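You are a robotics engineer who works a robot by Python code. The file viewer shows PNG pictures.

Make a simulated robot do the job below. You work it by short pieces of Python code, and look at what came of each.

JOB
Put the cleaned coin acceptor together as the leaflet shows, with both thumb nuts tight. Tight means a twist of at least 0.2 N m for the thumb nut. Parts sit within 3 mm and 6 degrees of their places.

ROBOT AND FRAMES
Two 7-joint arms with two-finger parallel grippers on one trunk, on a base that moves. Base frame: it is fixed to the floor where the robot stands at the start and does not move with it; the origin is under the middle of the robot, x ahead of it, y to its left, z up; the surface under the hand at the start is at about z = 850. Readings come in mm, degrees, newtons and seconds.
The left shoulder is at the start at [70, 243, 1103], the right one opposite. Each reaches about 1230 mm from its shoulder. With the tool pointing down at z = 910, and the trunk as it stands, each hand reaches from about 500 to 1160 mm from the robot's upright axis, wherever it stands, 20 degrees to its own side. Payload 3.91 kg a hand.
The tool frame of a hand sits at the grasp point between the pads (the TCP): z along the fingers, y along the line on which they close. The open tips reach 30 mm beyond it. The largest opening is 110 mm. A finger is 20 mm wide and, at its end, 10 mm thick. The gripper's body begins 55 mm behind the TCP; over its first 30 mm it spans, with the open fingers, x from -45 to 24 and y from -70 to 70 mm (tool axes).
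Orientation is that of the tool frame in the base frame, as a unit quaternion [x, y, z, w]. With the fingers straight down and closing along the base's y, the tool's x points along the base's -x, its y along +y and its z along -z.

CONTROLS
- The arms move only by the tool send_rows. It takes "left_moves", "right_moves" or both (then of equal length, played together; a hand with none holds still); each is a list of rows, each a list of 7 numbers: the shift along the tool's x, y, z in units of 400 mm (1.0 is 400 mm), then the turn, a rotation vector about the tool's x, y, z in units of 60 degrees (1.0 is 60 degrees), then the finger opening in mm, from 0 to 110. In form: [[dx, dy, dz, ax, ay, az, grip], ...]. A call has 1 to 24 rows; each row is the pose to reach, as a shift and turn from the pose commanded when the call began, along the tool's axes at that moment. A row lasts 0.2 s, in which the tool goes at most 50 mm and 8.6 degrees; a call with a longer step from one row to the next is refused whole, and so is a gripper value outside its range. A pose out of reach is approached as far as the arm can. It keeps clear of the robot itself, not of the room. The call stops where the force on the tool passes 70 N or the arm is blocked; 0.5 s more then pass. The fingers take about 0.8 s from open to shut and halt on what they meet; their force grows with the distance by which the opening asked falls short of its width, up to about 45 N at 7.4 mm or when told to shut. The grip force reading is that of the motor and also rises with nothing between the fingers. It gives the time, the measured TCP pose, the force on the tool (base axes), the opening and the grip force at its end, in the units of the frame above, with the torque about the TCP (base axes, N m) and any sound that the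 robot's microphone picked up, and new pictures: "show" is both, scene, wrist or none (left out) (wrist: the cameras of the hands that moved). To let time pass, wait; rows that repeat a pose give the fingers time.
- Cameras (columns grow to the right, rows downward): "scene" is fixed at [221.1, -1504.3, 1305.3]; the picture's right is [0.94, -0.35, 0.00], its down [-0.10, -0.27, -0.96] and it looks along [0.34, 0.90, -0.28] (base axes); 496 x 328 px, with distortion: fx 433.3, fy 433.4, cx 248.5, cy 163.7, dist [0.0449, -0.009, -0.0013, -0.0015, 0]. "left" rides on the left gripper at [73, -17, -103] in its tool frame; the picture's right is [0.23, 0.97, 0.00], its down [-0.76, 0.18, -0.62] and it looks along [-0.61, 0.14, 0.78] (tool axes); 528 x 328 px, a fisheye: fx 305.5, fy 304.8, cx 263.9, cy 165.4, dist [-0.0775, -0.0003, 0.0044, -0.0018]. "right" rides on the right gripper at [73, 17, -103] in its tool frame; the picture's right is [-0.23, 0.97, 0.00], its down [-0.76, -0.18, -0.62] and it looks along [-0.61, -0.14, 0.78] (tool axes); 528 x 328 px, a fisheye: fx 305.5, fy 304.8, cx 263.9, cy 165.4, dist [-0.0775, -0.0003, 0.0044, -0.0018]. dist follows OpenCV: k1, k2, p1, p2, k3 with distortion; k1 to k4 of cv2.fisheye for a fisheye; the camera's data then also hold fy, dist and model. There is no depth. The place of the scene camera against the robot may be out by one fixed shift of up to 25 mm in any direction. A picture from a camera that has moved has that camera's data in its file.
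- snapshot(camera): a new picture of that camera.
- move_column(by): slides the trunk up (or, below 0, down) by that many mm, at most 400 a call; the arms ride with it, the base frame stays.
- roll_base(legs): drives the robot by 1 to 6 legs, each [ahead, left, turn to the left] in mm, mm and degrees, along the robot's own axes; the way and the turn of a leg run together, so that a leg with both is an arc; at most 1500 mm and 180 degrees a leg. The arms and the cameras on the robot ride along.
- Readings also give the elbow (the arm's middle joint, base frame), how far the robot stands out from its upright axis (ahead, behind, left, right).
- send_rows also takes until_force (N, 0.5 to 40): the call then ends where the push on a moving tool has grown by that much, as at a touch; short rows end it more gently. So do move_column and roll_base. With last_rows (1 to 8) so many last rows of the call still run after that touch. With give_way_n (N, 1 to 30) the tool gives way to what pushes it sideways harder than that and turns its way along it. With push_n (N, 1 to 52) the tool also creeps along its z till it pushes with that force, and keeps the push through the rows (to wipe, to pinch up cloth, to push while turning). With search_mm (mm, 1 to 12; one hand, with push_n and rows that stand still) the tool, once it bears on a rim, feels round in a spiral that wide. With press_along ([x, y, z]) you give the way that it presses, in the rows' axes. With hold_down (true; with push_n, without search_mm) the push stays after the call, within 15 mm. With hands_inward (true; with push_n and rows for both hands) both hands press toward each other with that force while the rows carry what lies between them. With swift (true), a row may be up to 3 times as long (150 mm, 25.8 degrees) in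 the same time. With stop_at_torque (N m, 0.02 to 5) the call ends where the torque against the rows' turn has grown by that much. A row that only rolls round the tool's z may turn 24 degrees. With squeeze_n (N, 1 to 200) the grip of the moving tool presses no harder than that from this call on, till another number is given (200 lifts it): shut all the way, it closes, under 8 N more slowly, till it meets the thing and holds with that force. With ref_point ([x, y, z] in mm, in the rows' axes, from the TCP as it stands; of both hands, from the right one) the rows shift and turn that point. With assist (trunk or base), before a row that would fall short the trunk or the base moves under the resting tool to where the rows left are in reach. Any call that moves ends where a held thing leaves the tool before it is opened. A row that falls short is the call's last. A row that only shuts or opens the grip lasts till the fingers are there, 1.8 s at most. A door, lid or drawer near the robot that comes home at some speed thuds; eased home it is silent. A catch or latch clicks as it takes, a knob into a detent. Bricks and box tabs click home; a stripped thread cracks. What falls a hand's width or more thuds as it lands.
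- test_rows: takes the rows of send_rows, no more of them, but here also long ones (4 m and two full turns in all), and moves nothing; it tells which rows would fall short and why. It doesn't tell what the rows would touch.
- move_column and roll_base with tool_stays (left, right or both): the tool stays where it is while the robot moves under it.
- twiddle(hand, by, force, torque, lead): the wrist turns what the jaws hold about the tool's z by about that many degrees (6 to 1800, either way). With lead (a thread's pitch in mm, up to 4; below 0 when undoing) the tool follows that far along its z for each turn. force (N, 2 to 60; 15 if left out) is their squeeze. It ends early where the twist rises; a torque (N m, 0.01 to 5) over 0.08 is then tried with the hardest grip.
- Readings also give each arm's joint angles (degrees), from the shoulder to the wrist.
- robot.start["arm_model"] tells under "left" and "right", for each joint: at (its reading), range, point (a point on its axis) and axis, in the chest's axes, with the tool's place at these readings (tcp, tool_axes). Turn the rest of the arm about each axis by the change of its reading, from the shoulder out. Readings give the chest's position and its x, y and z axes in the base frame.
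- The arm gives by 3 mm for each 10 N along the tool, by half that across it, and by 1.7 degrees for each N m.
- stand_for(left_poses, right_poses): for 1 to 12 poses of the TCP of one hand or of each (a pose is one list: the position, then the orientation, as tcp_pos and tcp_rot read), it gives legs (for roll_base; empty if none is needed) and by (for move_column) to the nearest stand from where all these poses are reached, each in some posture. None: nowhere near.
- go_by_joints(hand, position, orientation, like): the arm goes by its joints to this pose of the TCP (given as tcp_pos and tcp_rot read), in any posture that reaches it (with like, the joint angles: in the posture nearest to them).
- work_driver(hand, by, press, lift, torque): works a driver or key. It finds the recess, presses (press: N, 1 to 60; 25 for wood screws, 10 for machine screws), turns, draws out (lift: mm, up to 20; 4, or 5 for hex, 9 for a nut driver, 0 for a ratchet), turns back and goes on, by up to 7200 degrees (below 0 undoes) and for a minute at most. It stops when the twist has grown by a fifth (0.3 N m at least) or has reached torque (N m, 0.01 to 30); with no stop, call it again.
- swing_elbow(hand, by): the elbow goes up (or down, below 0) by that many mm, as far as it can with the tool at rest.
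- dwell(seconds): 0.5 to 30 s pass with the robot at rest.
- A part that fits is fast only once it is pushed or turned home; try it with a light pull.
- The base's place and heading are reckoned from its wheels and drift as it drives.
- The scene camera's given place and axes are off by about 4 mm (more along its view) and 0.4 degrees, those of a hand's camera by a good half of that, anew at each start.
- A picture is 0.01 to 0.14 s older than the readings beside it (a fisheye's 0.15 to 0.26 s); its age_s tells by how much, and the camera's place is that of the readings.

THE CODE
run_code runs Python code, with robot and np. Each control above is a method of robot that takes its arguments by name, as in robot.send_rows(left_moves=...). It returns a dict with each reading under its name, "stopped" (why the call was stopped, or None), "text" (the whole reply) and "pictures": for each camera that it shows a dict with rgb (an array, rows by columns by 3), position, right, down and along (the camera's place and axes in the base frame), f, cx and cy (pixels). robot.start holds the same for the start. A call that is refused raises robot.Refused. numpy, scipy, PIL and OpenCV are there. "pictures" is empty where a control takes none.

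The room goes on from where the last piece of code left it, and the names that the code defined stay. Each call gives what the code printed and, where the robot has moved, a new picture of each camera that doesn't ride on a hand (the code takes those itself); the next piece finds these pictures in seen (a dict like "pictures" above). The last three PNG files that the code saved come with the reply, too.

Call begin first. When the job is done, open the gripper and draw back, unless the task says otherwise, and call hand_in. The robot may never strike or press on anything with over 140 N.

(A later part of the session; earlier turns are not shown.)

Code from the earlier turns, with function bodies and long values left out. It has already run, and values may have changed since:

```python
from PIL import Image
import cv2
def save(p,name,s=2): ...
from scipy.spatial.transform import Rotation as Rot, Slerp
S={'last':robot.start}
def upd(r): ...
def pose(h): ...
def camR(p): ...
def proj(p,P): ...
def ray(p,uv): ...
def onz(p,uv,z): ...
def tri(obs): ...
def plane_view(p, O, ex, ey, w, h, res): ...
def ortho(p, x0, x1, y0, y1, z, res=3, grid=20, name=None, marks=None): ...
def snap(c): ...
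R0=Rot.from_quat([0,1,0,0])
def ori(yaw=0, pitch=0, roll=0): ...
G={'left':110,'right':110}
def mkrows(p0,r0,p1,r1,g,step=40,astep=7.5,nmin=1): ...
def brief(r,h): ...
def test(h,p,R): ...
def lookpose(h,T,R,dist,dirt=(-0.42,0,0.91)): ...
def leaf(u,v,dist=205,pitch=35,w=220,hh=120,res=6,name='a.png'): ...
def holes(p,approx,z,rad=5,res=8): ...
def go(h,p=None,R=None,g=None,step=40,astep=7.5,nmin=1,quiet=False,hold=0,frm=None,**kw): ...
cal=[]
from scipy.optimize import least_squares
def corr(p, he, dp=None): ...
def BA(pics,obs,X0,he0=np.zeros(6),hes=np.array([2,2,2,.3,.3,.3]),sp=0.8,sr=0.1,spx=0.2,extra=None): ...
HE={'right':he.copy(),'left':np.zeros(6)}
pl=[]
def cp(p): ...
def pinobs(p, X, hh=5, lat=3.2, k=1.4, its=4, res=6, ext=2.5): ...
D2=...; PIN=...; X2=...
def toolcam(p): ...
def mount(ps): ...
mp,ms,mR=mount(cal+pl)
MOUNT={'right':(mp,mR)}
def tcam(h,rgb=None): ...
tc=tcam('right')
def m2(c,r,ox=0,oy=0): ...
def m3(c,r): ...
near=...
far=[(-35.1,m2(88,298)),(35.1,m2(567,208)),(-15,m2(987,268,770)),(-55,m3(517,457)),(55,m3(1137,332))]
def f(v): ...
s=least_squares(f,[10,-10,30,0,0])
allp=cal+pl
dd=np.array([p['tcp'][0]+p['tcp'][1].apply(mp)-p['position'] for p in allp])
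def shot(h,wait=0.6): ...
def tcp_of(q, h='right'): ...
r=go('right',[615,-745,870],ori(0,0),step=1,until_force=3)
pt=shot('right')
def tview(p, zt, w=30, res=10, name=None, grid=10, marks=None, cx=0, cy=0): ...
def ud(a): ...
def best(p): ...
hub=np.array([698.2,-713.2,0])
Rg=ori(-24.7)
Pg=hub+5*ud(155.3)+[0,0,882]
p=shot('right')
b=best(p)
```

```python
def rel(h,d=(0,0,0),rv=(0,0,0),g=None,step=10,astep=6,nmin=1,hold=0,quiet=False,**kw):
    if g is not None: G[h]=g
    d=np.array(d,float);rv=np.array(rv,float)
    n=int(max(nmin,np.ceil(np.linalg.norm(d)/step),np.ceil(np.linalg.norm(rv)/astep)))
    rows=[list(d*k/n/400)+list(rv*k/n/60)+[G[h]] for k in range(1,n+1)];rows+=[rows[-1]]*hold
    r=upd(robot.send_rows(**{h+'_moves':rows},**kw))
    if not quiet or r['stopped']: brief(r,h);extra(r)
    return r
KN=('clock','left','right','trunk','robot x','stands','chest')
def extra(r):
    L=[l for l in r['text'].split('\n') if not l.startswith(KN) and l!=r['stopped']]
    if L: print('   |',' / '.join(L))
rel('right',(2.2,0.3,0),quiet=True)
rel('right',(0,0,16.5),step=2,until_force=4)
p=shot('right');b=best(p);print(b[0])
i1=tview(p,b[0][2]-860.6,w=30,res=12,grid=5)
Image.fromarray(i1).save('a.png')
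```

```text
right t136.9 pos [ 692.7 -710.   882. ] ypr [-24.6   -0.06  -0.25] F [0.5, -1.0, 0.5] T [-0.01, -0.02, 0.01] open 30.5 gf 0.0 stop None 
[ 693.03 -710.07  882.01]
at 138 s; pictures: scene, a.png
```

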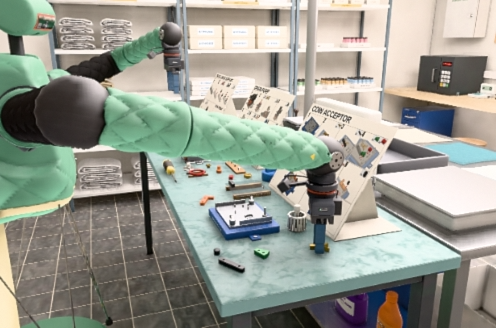

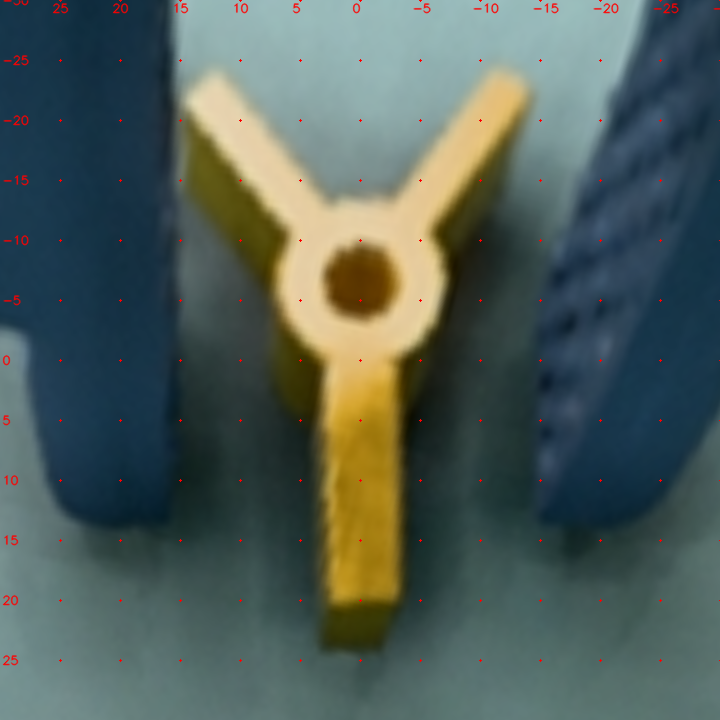

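```python
rel('right',(-1.2,0,0),quiet=True)
rel('right',g=0,squeeze_n=25,hold=2)
p=shot('right');b=best(p);print(b[0]);zt=b[0][2]-860.6
i1=tview(p,zt,w=30,res=12,grid=5)
rel('right',(0,0,-60),step=12)
p=shot('right');pin_hand=p
i2=tview(p,zt,w=30,res=12,grid=5)
Image.fromarray(np.hstack([i1,i2])).save('a.png');print(zt)
```

```text
right t139.9 pos [ 693.3 -711.2  880.8] ypr [-24.6   -0.16   0.2 ] F [0.1, -0.2, 0.2] T [-0.04, 0.02, 0.0] open 13.4 gf 21.5 stop None 
[ 693.65 -711.62  880.64]
right t142.0 pos [ 692.8 -712.5  942.4] ypr [-24.6   -0.16   0.2 ] F [-0.6, -0.2, -0.3] T [0.02, 0.01, 0.02] open 13.4 gf 21.8 stop None 
20.036977573923878
at 143 s; pictures: scene, a.png
```

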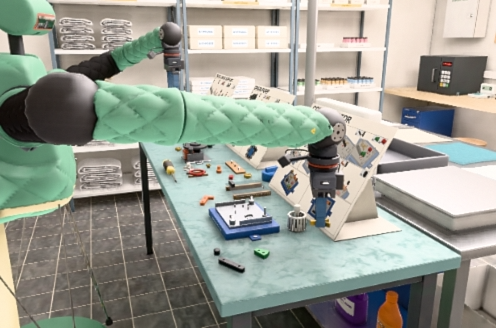

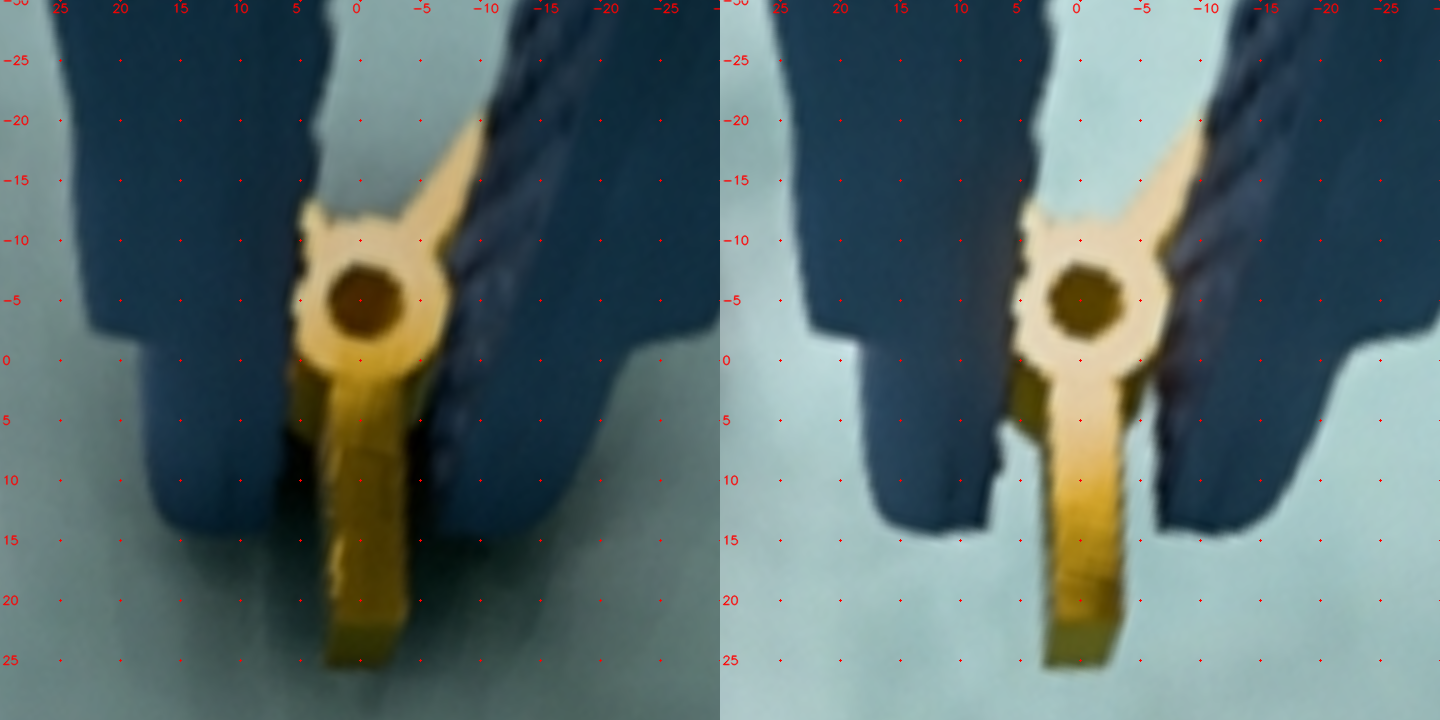

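```python
def locate(p,ids,pts=None,sp=0.5,sr=0.08,verbose=True,its=2):
    pts=PIN if pts is None else pts
    q0=cp(p);D=np.zeros(6)
    for it in range(its):
        q=corr(p,HE[p['hand']],D);U=[];I=[]
        for j in ids:
            uv,c,ln=pinobs(q,pts[j])
            if uv is not None and c>0.3 and 5<ln<10: U.append(uv);I.append(j)
            elif verbose and it: print('skip',j,c,ln)
        if not I: return q0
        U=np.array(U)
        s=least_squares(lambda d:np.r_[(proj(corr(p,HE[p['hand']],d),pts[I])-U).ravel()/0.3,d[:3]/sp,d[3:]/sr],D,loss='soft_l1')
        D=s.x
    if verbose: print('loc',I,'D',D,'res px',s.fun[:2*len(I)]*0.3)
    return corr(p,HE[p['hand']],D)
def overlay(q,pts3,name,center,w=70,s=7,lines=()):
    uv=proj(q,center)[0];c0=int(uv[0]-w*1.4);r0=int(uv[1]-w)
    M=np.array([[s,0,-c0*s],[0,s,-r0*s]],float)
    im=cv2.warpAffine(q['rgb'],M,(int(2.8*w*s),int(2*w*s)),flags=cv2.INTER_CUBIC)
    f=lambda P:(proj(q,P)-[c0,r0])*s
    for a in (f(pts3) if len(pts3) else []): cv2.drawMarker(im,(int(round(a[0])),int(round(a[1]))),(255,0,255),cv2.MARKER_CROSS,9,1)
    for L in lines: cv2.polylines(im,[np.round(f(L)).astype(np.int32)],False,(255,0,0),1,cv2.LINE_AA)
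    im=im[::-1,::-1]
    if name: Image.fromarray(im).save(name)
    return im
def circ(c,r,n=24): a=np.linspace(0,2*np.pi,n+1);return np.array(c)+r*np.c_[np.cos(a),np.sin(a),0*a]
ZP=877.8
def pinlines(): return [np.r_[circ([*P[:2],ZP],1.9),circ([*P[:2],ZP+7.4],1.9)] for P in PIN]
hole_t=np.array([-5.0,-0.5,30.1])
Rp=ori(-91.6)
def tcp_for(Pw,pt,R): return np.array(Pw)-R.apply(pt)
Ph=tcp_for([*PIN[2][:2],891],hole_t,Rp);print(Ph)
go('right',[680,-712,980],quiet=True)
go('right',Ph+[0,0,58],Rp,quiet=True)
go('right',Ph+[0,0,15],Rp,step=15,quiet=True)
go('right',Ph,Rp,step=5)
p=shot('right');q=locate(p,[0,1,3,5,6]);b=tcp_of(q);print(b[0],'hole',b[0]+b[1].apply(hole_t),'pin',PIN[2])
overlay(q,[b[0]+b[1].apply(hole_t)],'a.png',PIN[2],w=90,s=5,lines=pinlines())
```

```text
[ 602.69 -488.6   921.1 ]
right t147.7 pos [ 603.6 -487.9  922. ] ypr [-91.78   0.24   0.08] F [-0.3, 0.2, -0.4] T [-0.01, 0.02, -0.01] open 13.3 gf 26.9 stop None 
   | 
skip 0 0.8306010928961748 18.422342522316402
skip 1 0.6166666666666666 22.88232521247948
skip 3 0.32191780821917804 10.073256752994117
loc [5, 6] D [ 0.32 -0.27  0.13 -0.03 -0.01  0.03] res px [-0.12 -0.16  0.26  0.26]
[ 604.21 -489.23  922.19] hole [ 603.59 -494.31  892.1 ] pin [ 602.05 -493.58  881.65]
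at 148 s; pictures: scene, a.png
```

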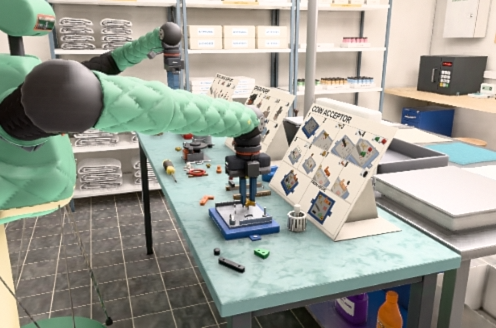

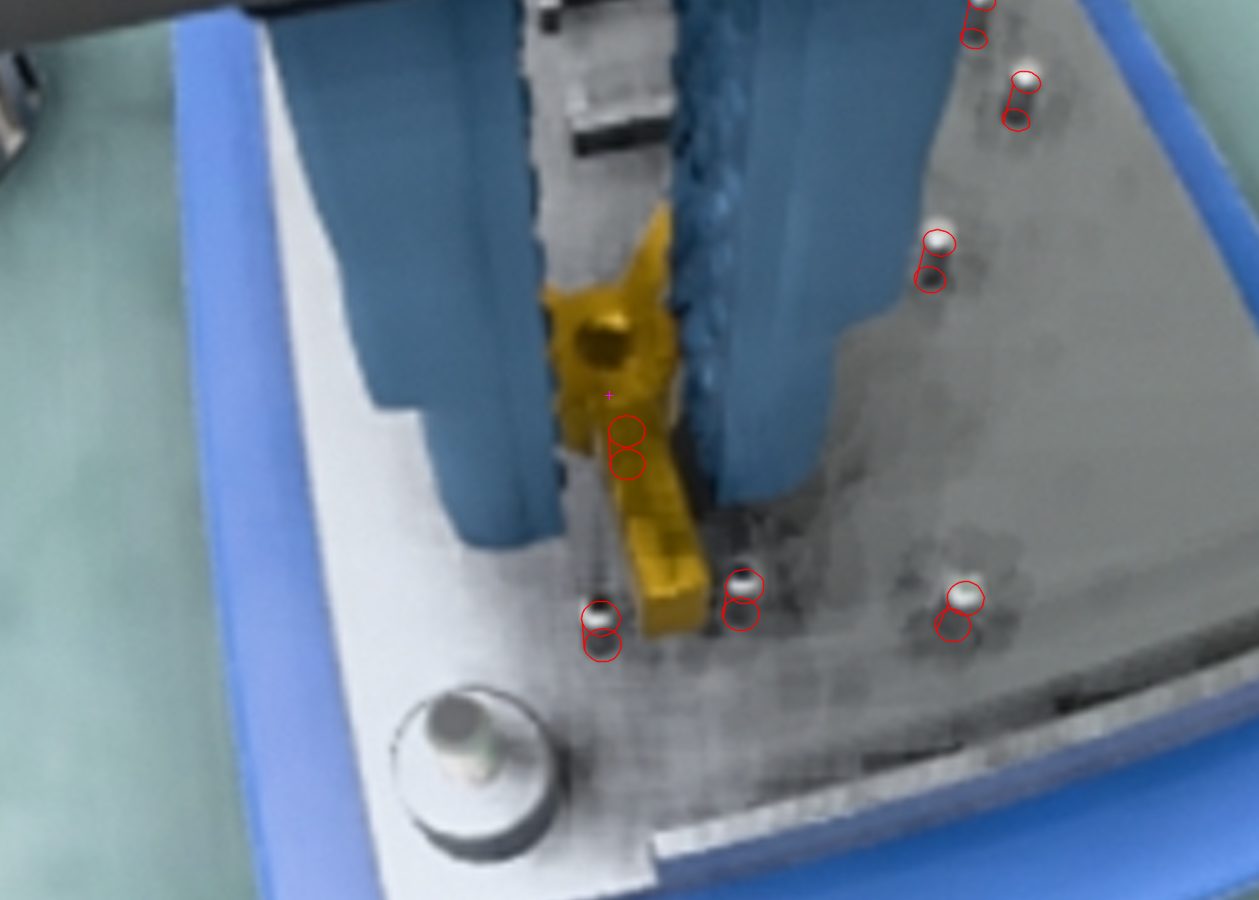

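```python
def relw(h,d,yaw=0,**kw):
    R=pose(h)[1];return rel(h,R.inv().apply(d),R.inv().apply([0,0,yaw]),**kw)
relw('right',(-1.5,0.7,-3),step=2,quiet=True)
p=shot('right');q=locate(p,[4,5,6]);b=tcp_of(q);hw=b[0]+b[1].apply(hole_t);print(b[0],'hole',hw,'pin',PIN[2])
e=PIN[2][:2]-hw[:2]
if np.hypot(*e)<1.3:
    r=relw('right',(e[0]*0.5,e[1]*0.5,-14),step=1,until_force=5)
    p=shot('right');q=locate(p,[4,5,6]);b=tcp_of(q);hw=b[0]+b[1].apply(hole_t);print(b[0],'hole',hw,S['last']['right_mean force'])
overlay(q,[hw],'a.png',PIN[2],w=90,s=5,lines=pinlines())
```

```text
skip 6 0.5 14.716312681278433
loc [4, 5] D [ 0.91 -0.47  0.19 -0.04 -0.02  0.02] res px [ 0.93 -0.05 -0.27  0.14]
[ 602.07 -488.15  918.91] hole [ 601.44 -493.21  888.82] pin [ 602.05 -493.58  881.65]
right t151.3 pos [ 602.4 -488.3  916. ] ypr [-91.78   0.32   0.01] F [0.0, -1.6, -0.2] T [-0.01, 0.04, 0.02] open 13.3 gf 26.8 stop stopped in row 6 (right hand): the force on the tool changed by as much as was asked; the commanded pose now lies on the row's line, as far along as the tool got 
skip 6 0.4480286738351254 11.103439274807602
loc [4, 5] D [ 0.86 -0.26  0.16 -0.03 -0.02  0.02] res px [ 0.4  -0.2  -0.19  0.35]
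[ 603.29 -488.03  916.61] hole [ 602.63 -493.16  886.53] [-0.21, -1.66, 0.73]
at 152 s; pictures: scene, a.png
```

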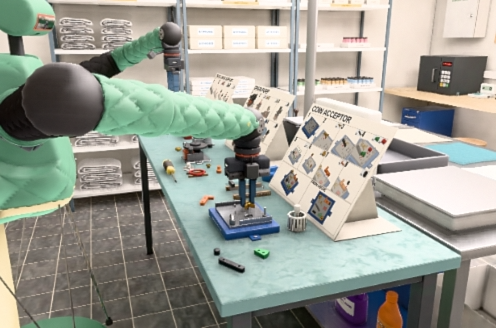

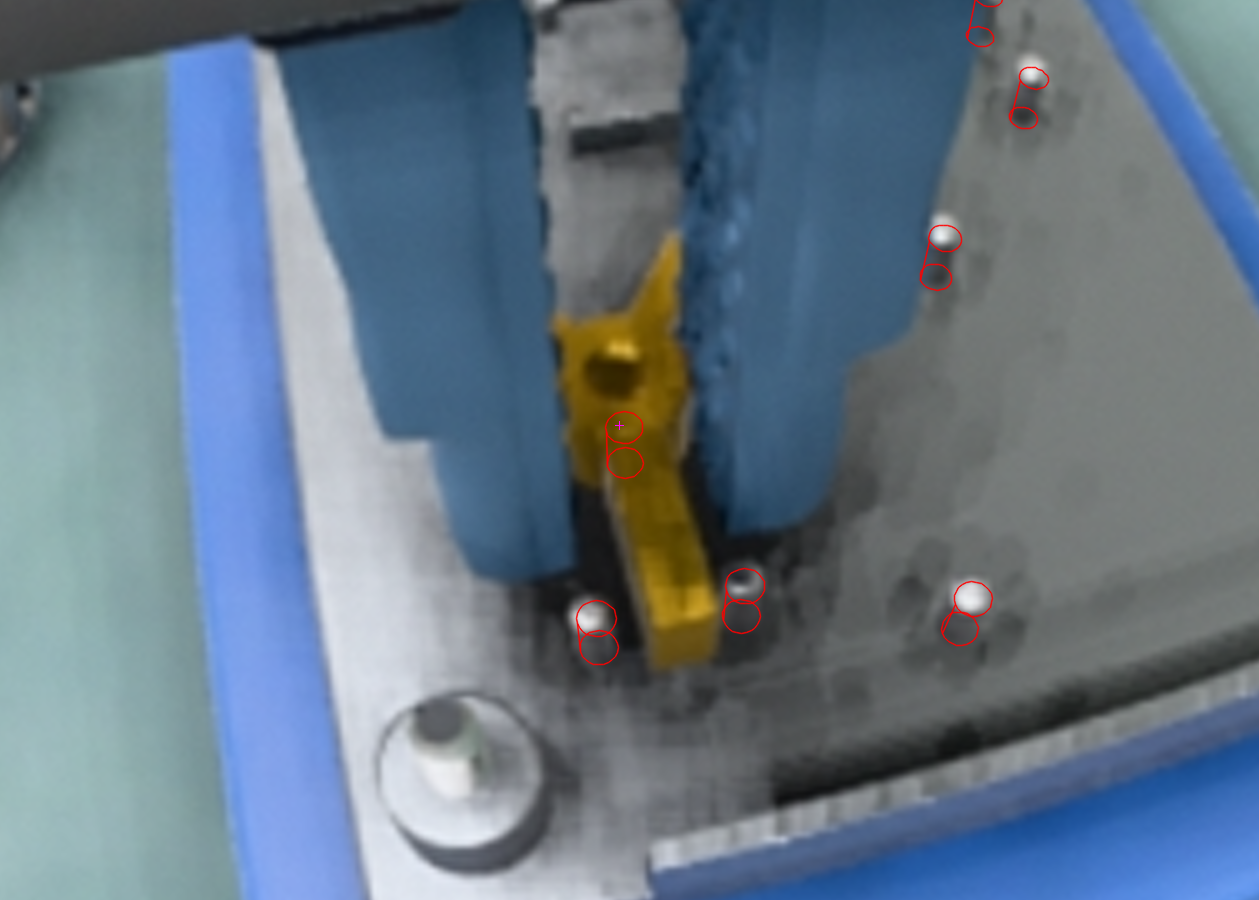

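```python
relw('right',(-0.2,-0.7,0),quiet=True,hold=2);print(S['last']['right_mean force'])
r=relw('right',(0,0,-11),step=1,until_force=6)
p=shot('right');q=locate(p,[4,5,6]);b=tcp_of(q);hw=b[0]+b[1].apply(hole_t);print(b[0],'hole',hw,S['last']['right_mean force'])
overlay(q,[hw],'a.png',PIN[2],w=90,s=5,lines=pinlines())
```

```text
[0.65, 0.04, -0.02]
right t153.9 pos [ 601.3 -488.8  915.1] ypr [-91.78   0.24   0.08] F [0.1, -2.6, 0.6] T [-0.07, -0.01, -0.01] open 13.3 gf 26.4 stop stopped in row 4 (right hand): the force on the tool changed by as much as was asked; the commanded pose now lies on the row's line, as far along as the tool got 
loc [4, 5, 6] D [ 0.62 -0.45 -0.02 -0.02 -0.03  0.01] res px [  0.97   0.06   0.07   0.54  -1.24 -16.84]
[ 602.21 -488.29  916.14] hole [ 601.59 -493.41  886.06] [0.91, -1.21, 0.76]
at 155 s; pictures: scene, a.png
```

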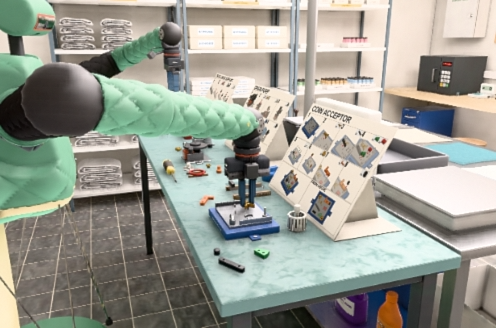

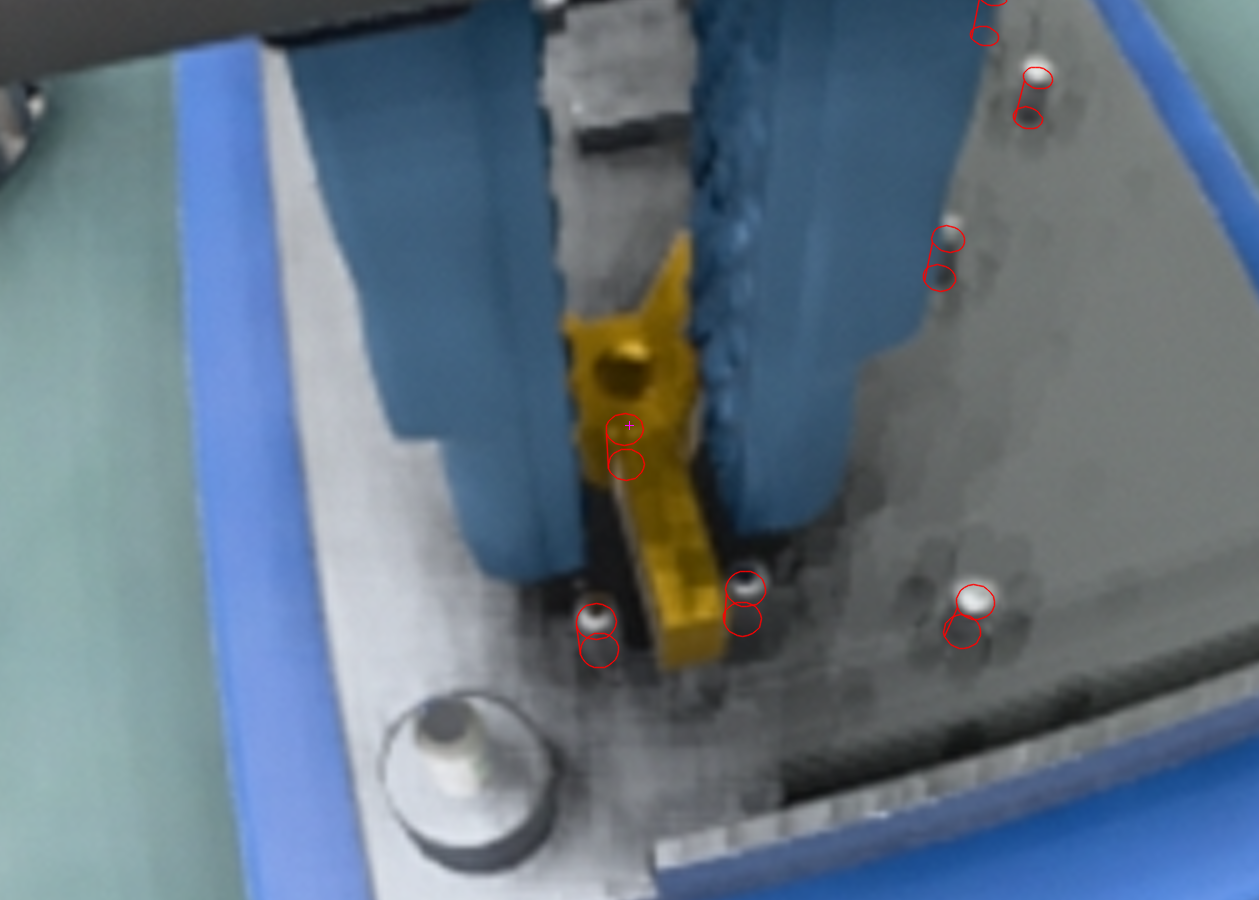

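```python
relw('right',(0.4,-1.0,0),quiet=True,hold=2);print(S['last']['right_mean force'])
r=relw('right',(0,0,-11),step=1,until_force=6)
p=shot('right');q=locate(p,[4,5]);b=tcp_of(q);hw=b[0]+b[1].apply(hole_t);print(b[0],'hole',hw,S['last']['right_mean force'])
overlay(q,[hw],'a.png',PIN[2],w=90,s=5,lines=pinlines())
```

```text
[0.12, 0.22, -0.23]
right t156.6 pos [ 600.  -488.   916.3] ypr [-91.78   0.24   0.08] F [-0.2, -0.3, 0.4] T [-0.04, -0.02, 0.0] open 13.3 gf 26.6 stop stopped in row 4 (right hand): the force on the tool changed by as much as was asked; the commanded pose now lies on the row's line, as far along as the tool got 
loc [4, 5] D [ 1.84 -0.51  0.27 -0.05 -0.02  0.03] res px [ 0.74 -0.18 -0.23  0.46]
[ 602.18 -488.49  916.98] hole [ 601.6  -493.57  886.9 ] [0.27, -0.49, 0.18]
at 157 s; pictures: scene, a.png
```

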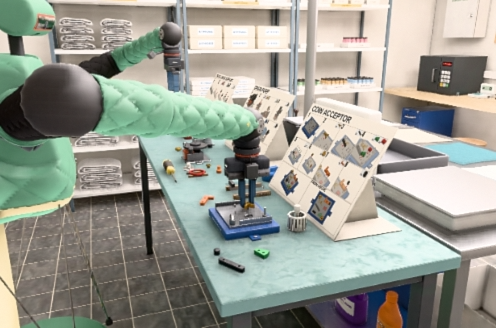

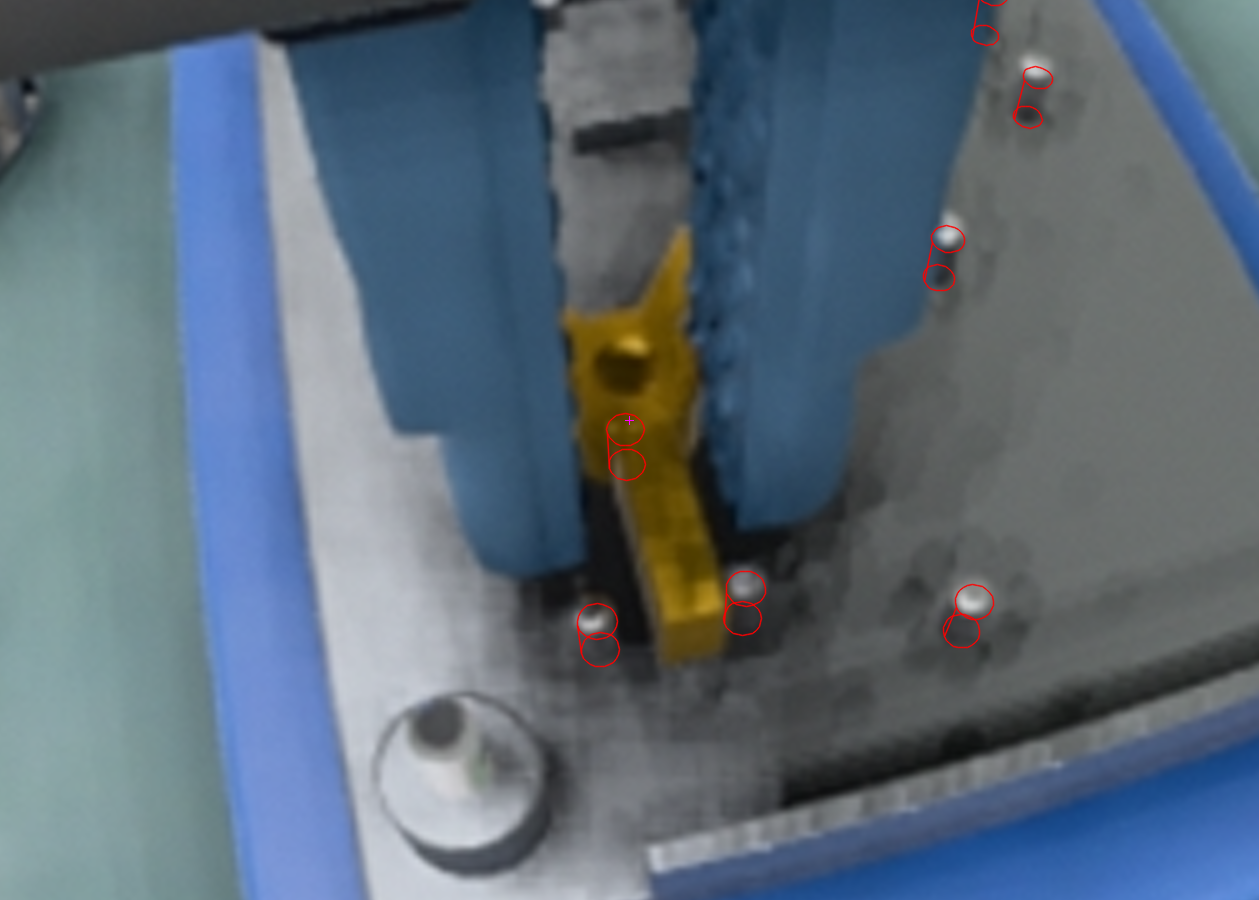

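```python
def search(h,mm=3,push=8,n=3,**kw):
    r=upd(robot.send_rows(**{h+'_moves':[[0,0,0,0,0,0,G[h]]]*n},push_n=push,search_mm=mm,**kw));brief(r,h);extra(r);return r
r=search('right',4,8)
p=shot('right');q=locate(p,[4,5]);b=tcp_of(q);hw=b[0]+b[1].apply(hole_t);print(b[0],'hole',hw,S['last']['right_mean force'])
overlay(q,[hw],'a.png',PIN[2],w=90,s=5,lines=pinlines())
tview(p,20,w=30,res=12,grid=5,name='b.png')
```

```text
right t162.7 pos [ 602.7 -489.9  907.8] ypr [-91.05   0.25  -0.56] F [-3.4, 0.3, 0.5] T [-0.06, 0.05, -0.02] open 13.3 gf 26.8 stop stopped in row 3 (right hand): it sank and bears again, or is held from two sides; the commanded pose is now the measured one 
   | the right tool went since the first touch: [1.3, -0.4, -0.1]
loc [4, 5] D [ 1.   -0.   -0.09 -0.   -0.03  0.01] res px [ 0.43 -0.11 -0.23  0.09]
[ 603.64 -489.51  908.02] hole [ 602.74 -494.68  877.96] [-2.69, -0.2, 0.61]
at 163 s; pictures: scene, a.png, b.png
```

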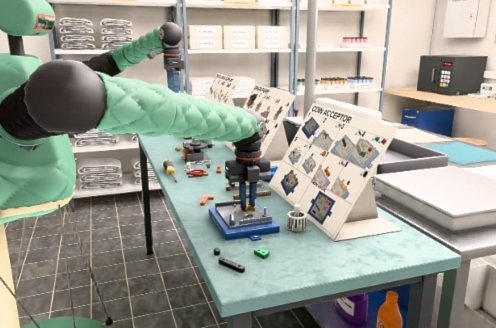

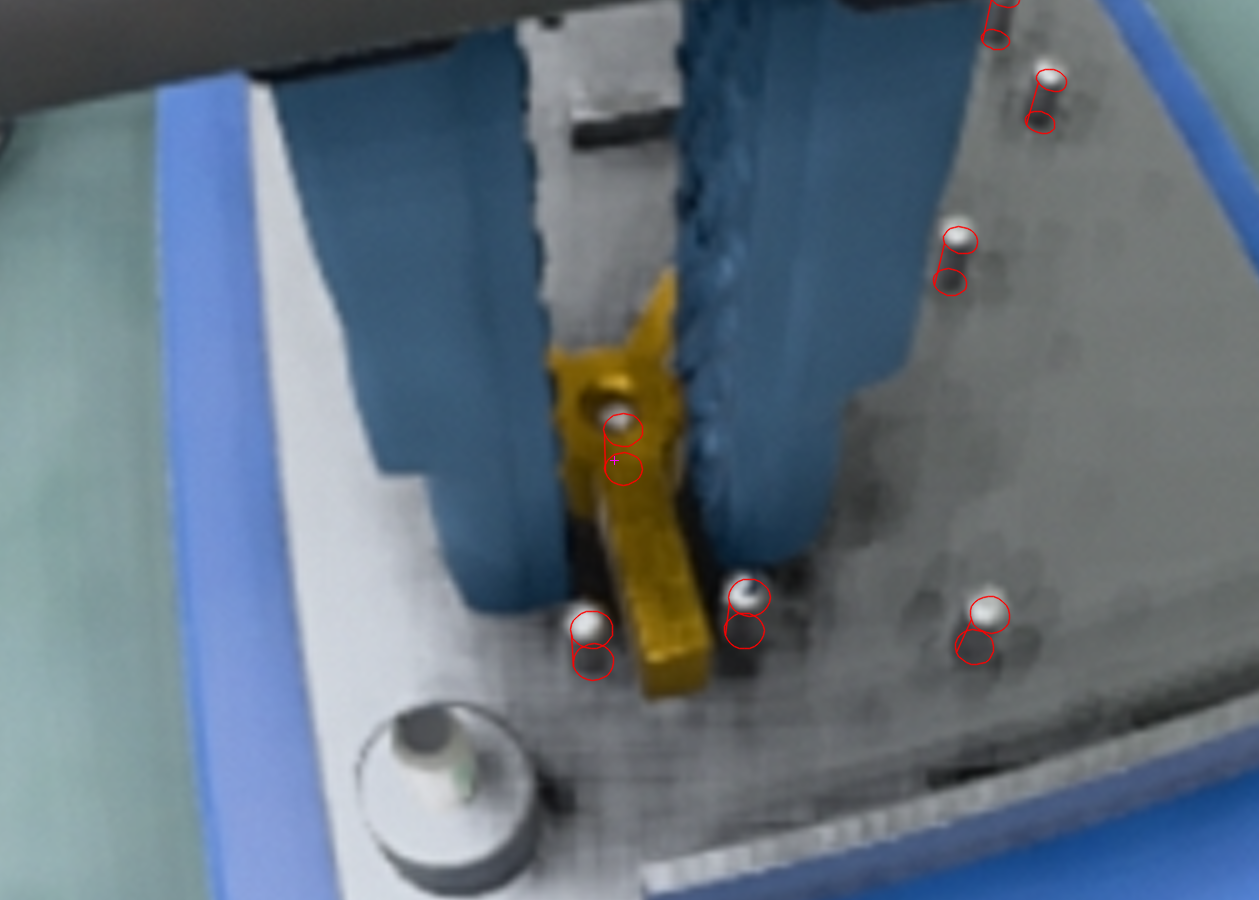

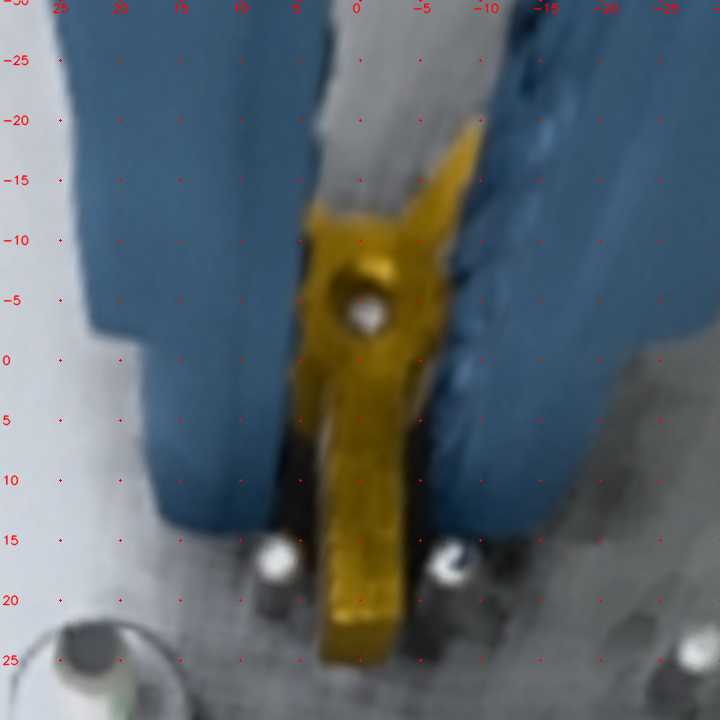

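```python
rel('right',g=21,hold=1,quiet=True)
rel('right',(0,0,-20),step=4,quiet=True)
rel('right',(0,0,-40),step=15,g=30,quiet=True)
p=shot('right');q=locate(p,[3,4,5,6]);ortho(q,560,640,-540,-450,888,9,10,'a.png')
RA,RB=X2[2],X2[3];print(RA,RB)
ang=np.degrees(np.arctan2(*(RB-RA)[1::-1]));angp=np.degrees(np.arctan2(*(PIN[4]-PIN[3])[1::-1]));print(ang,angp)
Image.fromarray(np.hstack([ortho(corr(cal[k],HE['right'],D2[k]),450,510,-755,-675,860.8,9,10) for k in (0,3)])).save('b.png')
```

```text
skip 4 0.5134328358208955 14.62784999665531
skip 6 0.05673758865248222 18.861407911609152
loc [3, 5] D [ 0.53 -0.26  0.03 -0.02 -0.03  0.05] res px [-0.14 -0.06  0.56  0.1 ]
[ 468.83 -697.53  860.77] [ 491.17 -735.96  860.82]
-59.83254107001724 -107.29438782170871
at 167 s; pictures: scene, a.png, b.png
```

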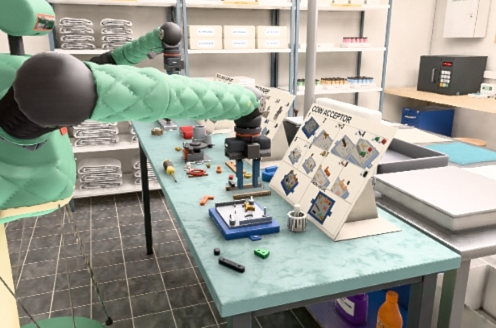

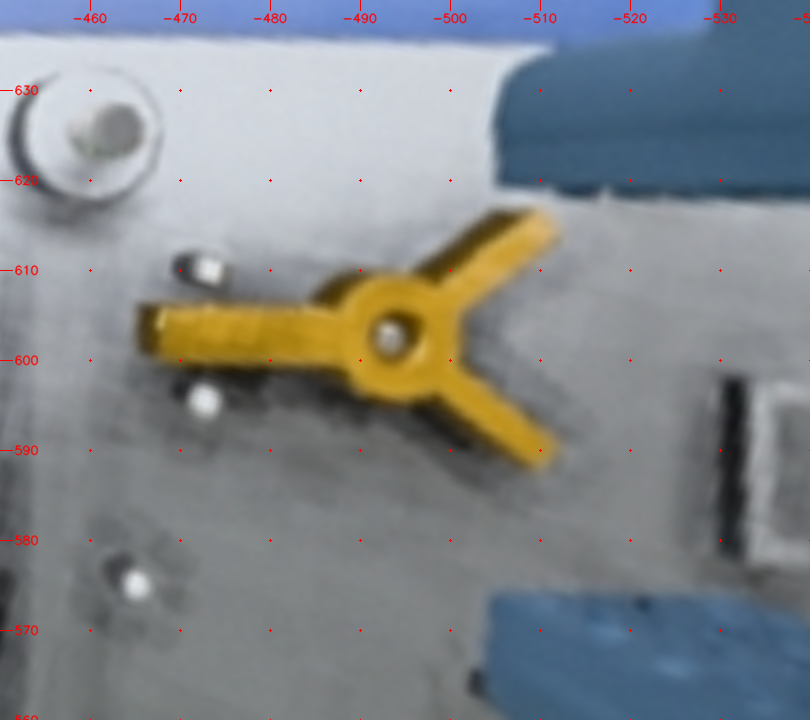

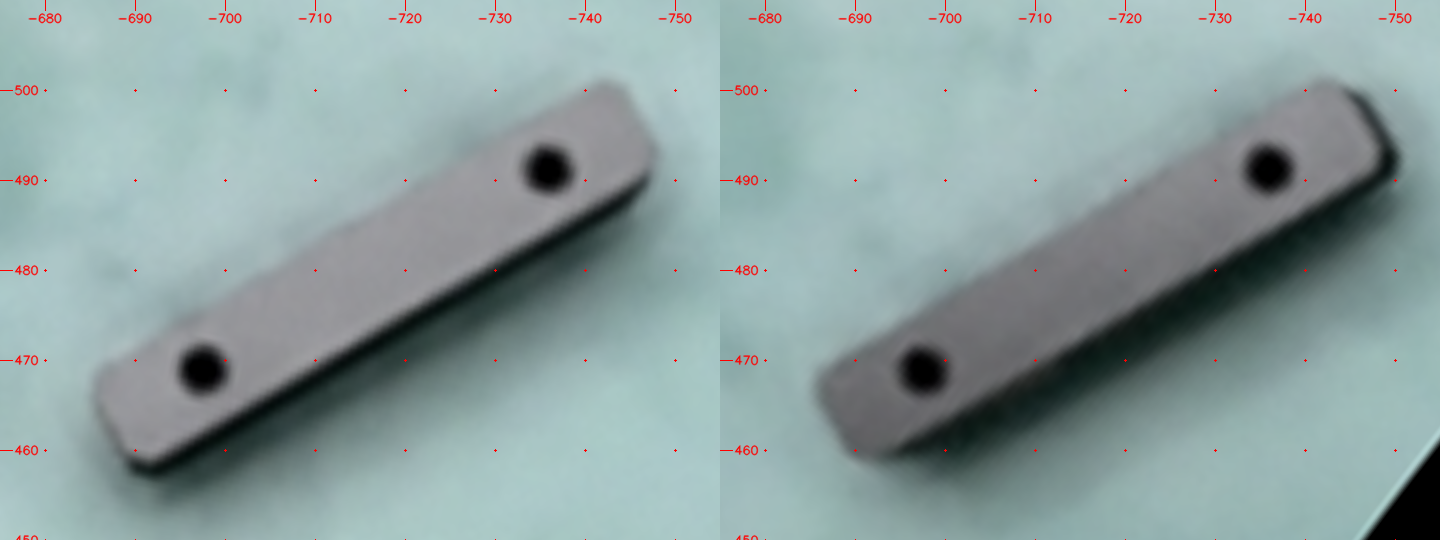

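```python
def tholes(p,approx,zt,rad=4.5,res=8):
    t=tcam(p['hand'],p['rgb']);return holes(t,approx,zt,rad,res)
Pg=np.r_[(RA+RB)[:2]/2,882];Rg=ori(ang)
go('right',[540,-600,975],ori(-75),quiet=True)
go('right',Pg+[0,0,60],Rg,g=28,quiet=True)
go('right',Pg+[0,0,15],Rg,step=15,quiet=True)
p=shot('right');b=best(p);zt=b[0][2]-860.8;hh=tholes(p,[(22,0),(-22,0)],zt);print(b[0],zt,hh,np.linalg.norm(hh[0]-hh[1]))
tview(p,zt,w=42,res=10,name='a.png',grid=5,marks=hh)
```

```text
[ 479.59 -715.84  898.91] 38.10667231183652 [[ 22.08   0.59]
 [-22.56   0.85]] 44.639893897197105
at 171 s; pictures: scene, a.png
```

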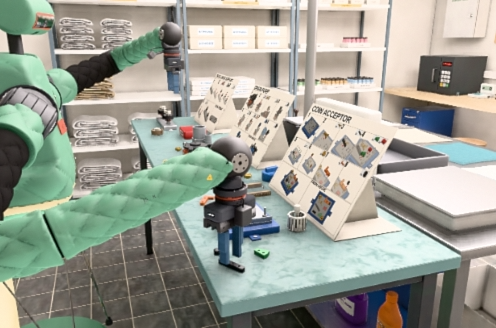

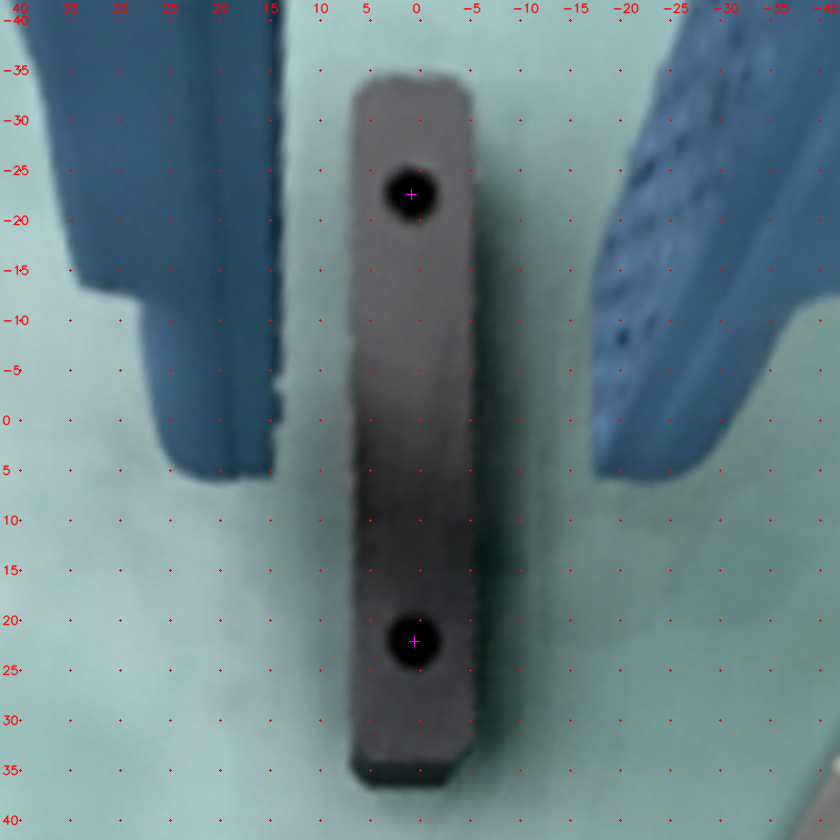

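```python
rel('right',(-0.2,0.7,16.5),step=2,until_force=4,quiet=True)
rel('right',g=0,squeeze_n=30,hold=2)
p=shot('right');b=best(p);zt=b[0][2]-860.8;print(b[0],zt)
rel('right',(0,0,-60),step=12,quiet=True)
p=shot('right');hh=tholes(p,[(22,0),(-22,0)],zt,rad=4);print(hh,np.linalg.norm(hh[0]-hh[1]))
tview(p,zt,w=42,res=10,name='a.png',grid=5,marks=hh)
```

```text
right t175.1 pos [ 479.9 -716.7  885.7] ypr [-59.59   0.11  -0.2 ] F [1.1, -0.2, 2.9] T [0.09, 0.02, -0.02] open 10.7 gf 26.9 stop None 
[ 480.36 -716.66  885.51] 24.708661339559285
[[ 21.99  -0.24]
 [-22.25  -0.53]] 44.23933995021434
at 178 s; pictures: scene, a.png
```

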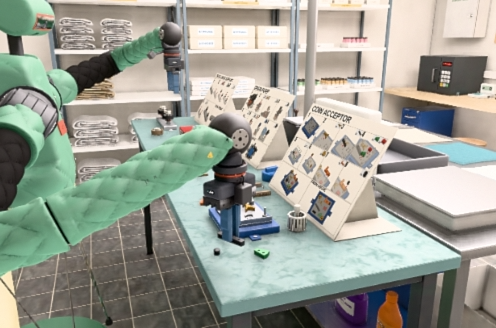

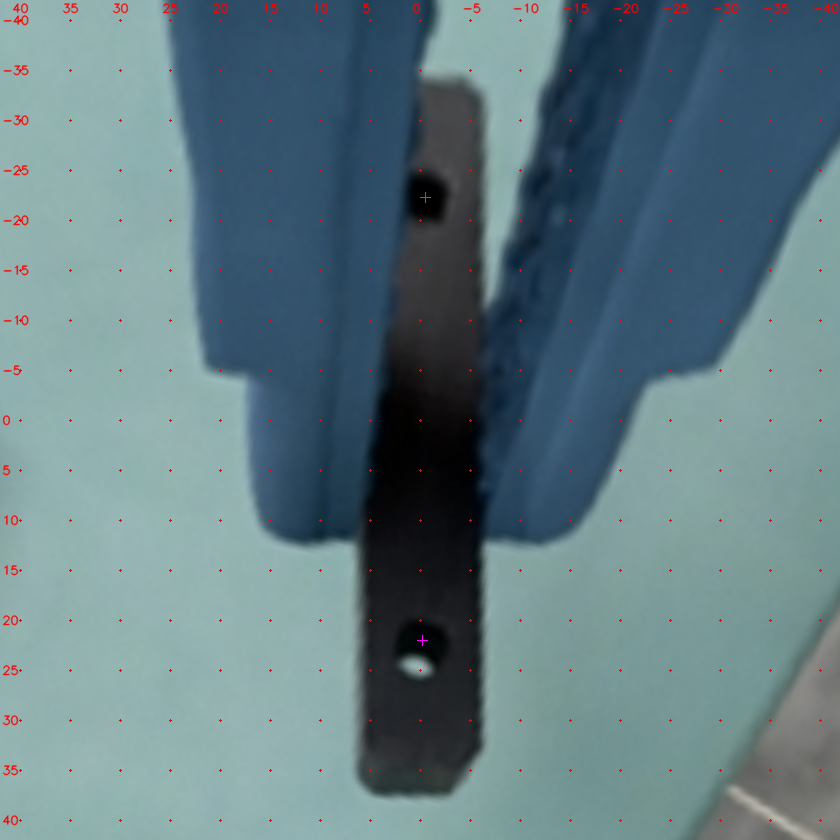

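```python
rel('right',(0,0,52),step=12,quiet=True)
rel('right',(0,0,12),step=1,until_force=4)
rel('right',g=22,hold=1,quiet=True)
p=shot('right');b=best(p);print(b[0])
rel('right',(0,0,b[0][2]-882),step=1,until_force=4)
p=shot('right');b=best(p);print(b[0])
rel('right',g=0,squeeze_n=35,hold=2)
p=shot('right');b=best(p);zt=b[0][2]-860.8;print(b[0],zt)
i1=tview(p,zt,w=42,res=9,grid=5)
rel('right',(0,0,-60),step=12,quiet=True)
p=shot('right');hh=tholes(p,[(22,0),(-22,0)],zt,rad=4);print(hh,np.linalg.norm(hh[0]-hh[1]))
Image.fromarray(np.hstack([i1,tview(p,zt,w=42,res=9,grid=5,marks=hh)])).save('a.png')
```

```text
right t181.7 pos [ 479.7 -716.3  885.6] ypr [-59.59   0.11  -0.2 ] F [0.1, -0.3, 0.3] T [0.0, 0.0, 0.03] open 10.7 gf 27.0 stop stopped in row 10 (right hand): the force on the tool changed by as much as was asked; the commanded pose now lies on the row's line, as far along as the tool got 
[ 480.24 -716.05  885.61]
right t184.1 pos [ 479.8 -716.3  883.2] ypr [-59.59   0.11  -0.2 ] F [-0.2, -0.4, 0.0] T [0.05, 0.0, 0.0] open 21.9 gf 0.0 stop None 
[ 479.86 -715.72  882.83]
right t186.1 pos [ 479.5 -715.4  882.3] ypr [-59.75  -0.03  -0.41] F [-0.5, 0.2, 2.7] T [-0.04, -0.08, -0.03] open 10.9 gf 30.7 stop None 
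[ 480.08 -715.32  882.79] 21.994984135609684
[[ 22.28  -0.05]
 [-21.67  -0.43]] 43.95580366472843
at 189 s; pictures: scene, a.png
```

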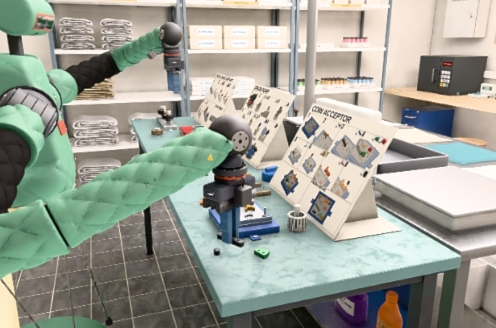

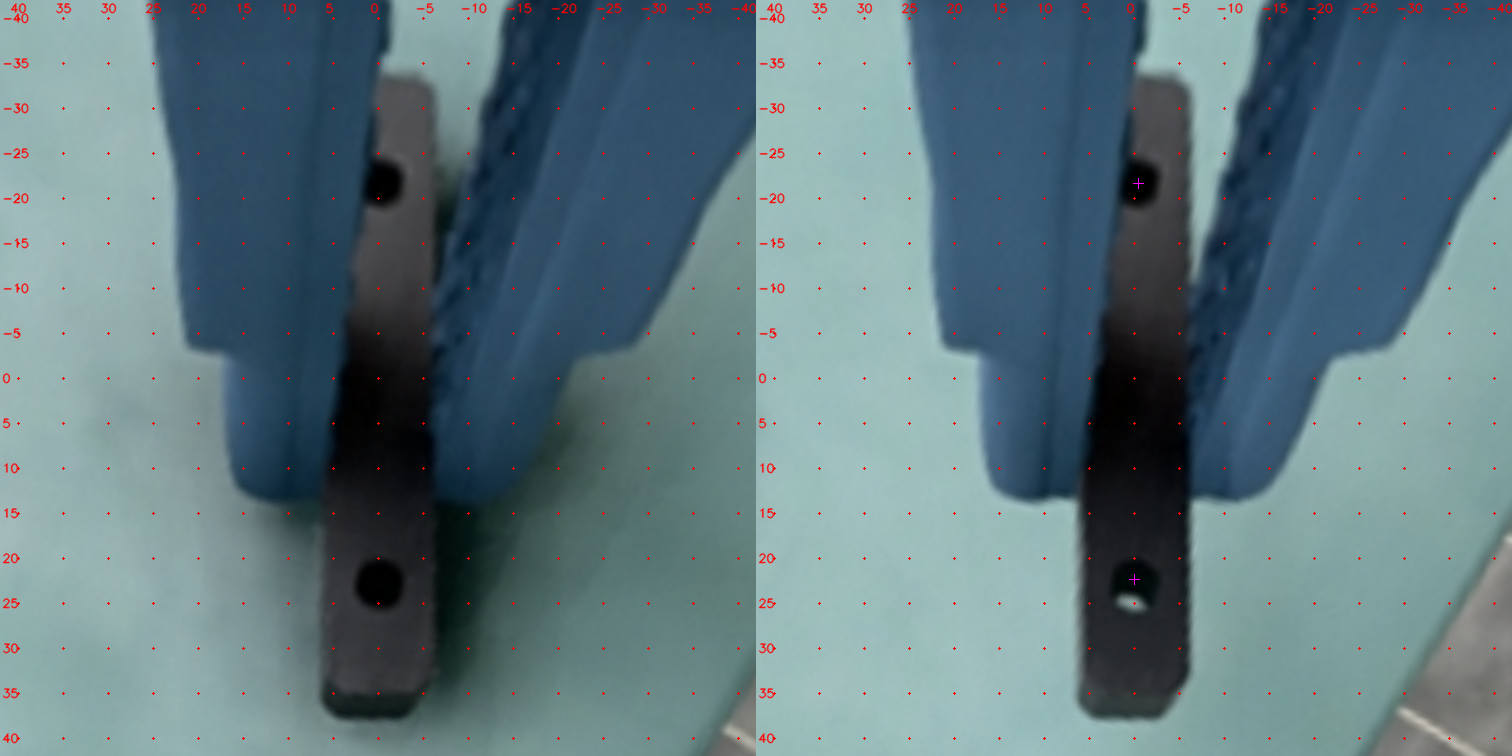

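```python
def yaw_of(R): return (R*R0.inv()).as_euler('ZYX',degrees=True)[0]
def align(h,pt,Pw,R,tol=0.7,tolz=1.2,n=6,ids=None,verbose=True):
    for it in range(n):
        p=shot(h,0.5);q=cp(p) if not ids else locate(p,ids,verbose=False);b=tcp_of(q,h)
        e=np.array(Pw)-(b[0]+b[1].apply(pt));er=np.degrees((R*b[1].inv()).as_rotvec())
        if verbose: print('err',e,'rot',er)
        if (np.hypot(*e[:2])<tol and abs(e[2])<tolz and np.abs(er).max()<0.45) or it==n-1: break
        Rn=R if np.abs(er).max()>0.25 else b[1]
        d=(np.array(Pw)-Rn.apply(pt))-b[0]
        rel(h,b[1].inv().apply(d),np.degrees((b[1].inv()*Rn).as_rotvec()),step=3,quiet=True)
    return p,q,b,e
pt=np.array([0.7,-0.2,32.1]);Rp=ori(angp);Pw=np.r_[(PIN[3]+PIN[4])[:2]/2,890]
Ph=tcp_for(Pw,pt,Rp)
go('right',pose('right')[0]+[0,0,35],quiet=True)
go('right',Ph+[0,0,55],Rp,quiet=True)
go('right',Ph+[0,0,8],Rp,step=15,quiet=True)
p,q,b,e=align('right',pt,Pw,Rp)
q=locate(p,[0,1,5,6])
overlay(q,[b[0]+b[1].apply([23,-.1,32.1]),b[0]+b[1].apply([-21.6,-.3,32.1])],'a.png',Pw,w=90,s=5,lines=pinlines())
```

```text
err [-0.09 -0.4  -6.71] rot [ 0.14 -0.25 -0.05]
err [-0.14  0.75  1.22] rot [-0.31 -0.16 -0.08]
err [ 0.63 -0.   -0.84] rot [ 0.3   0.22 -0.1 ]
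skip 0 0.7348798674399336 14.642787668410007
skip 1 0.780952380952381 19.288771977379717
skip 5 0.6203703703703705 17.645434499087028
loc [6] D [ 0.4  -1.02  0.28 -0.05 -0.01  0.03] res px [0.13 0.08]
at 197 s; pictures: scene, a.png
```

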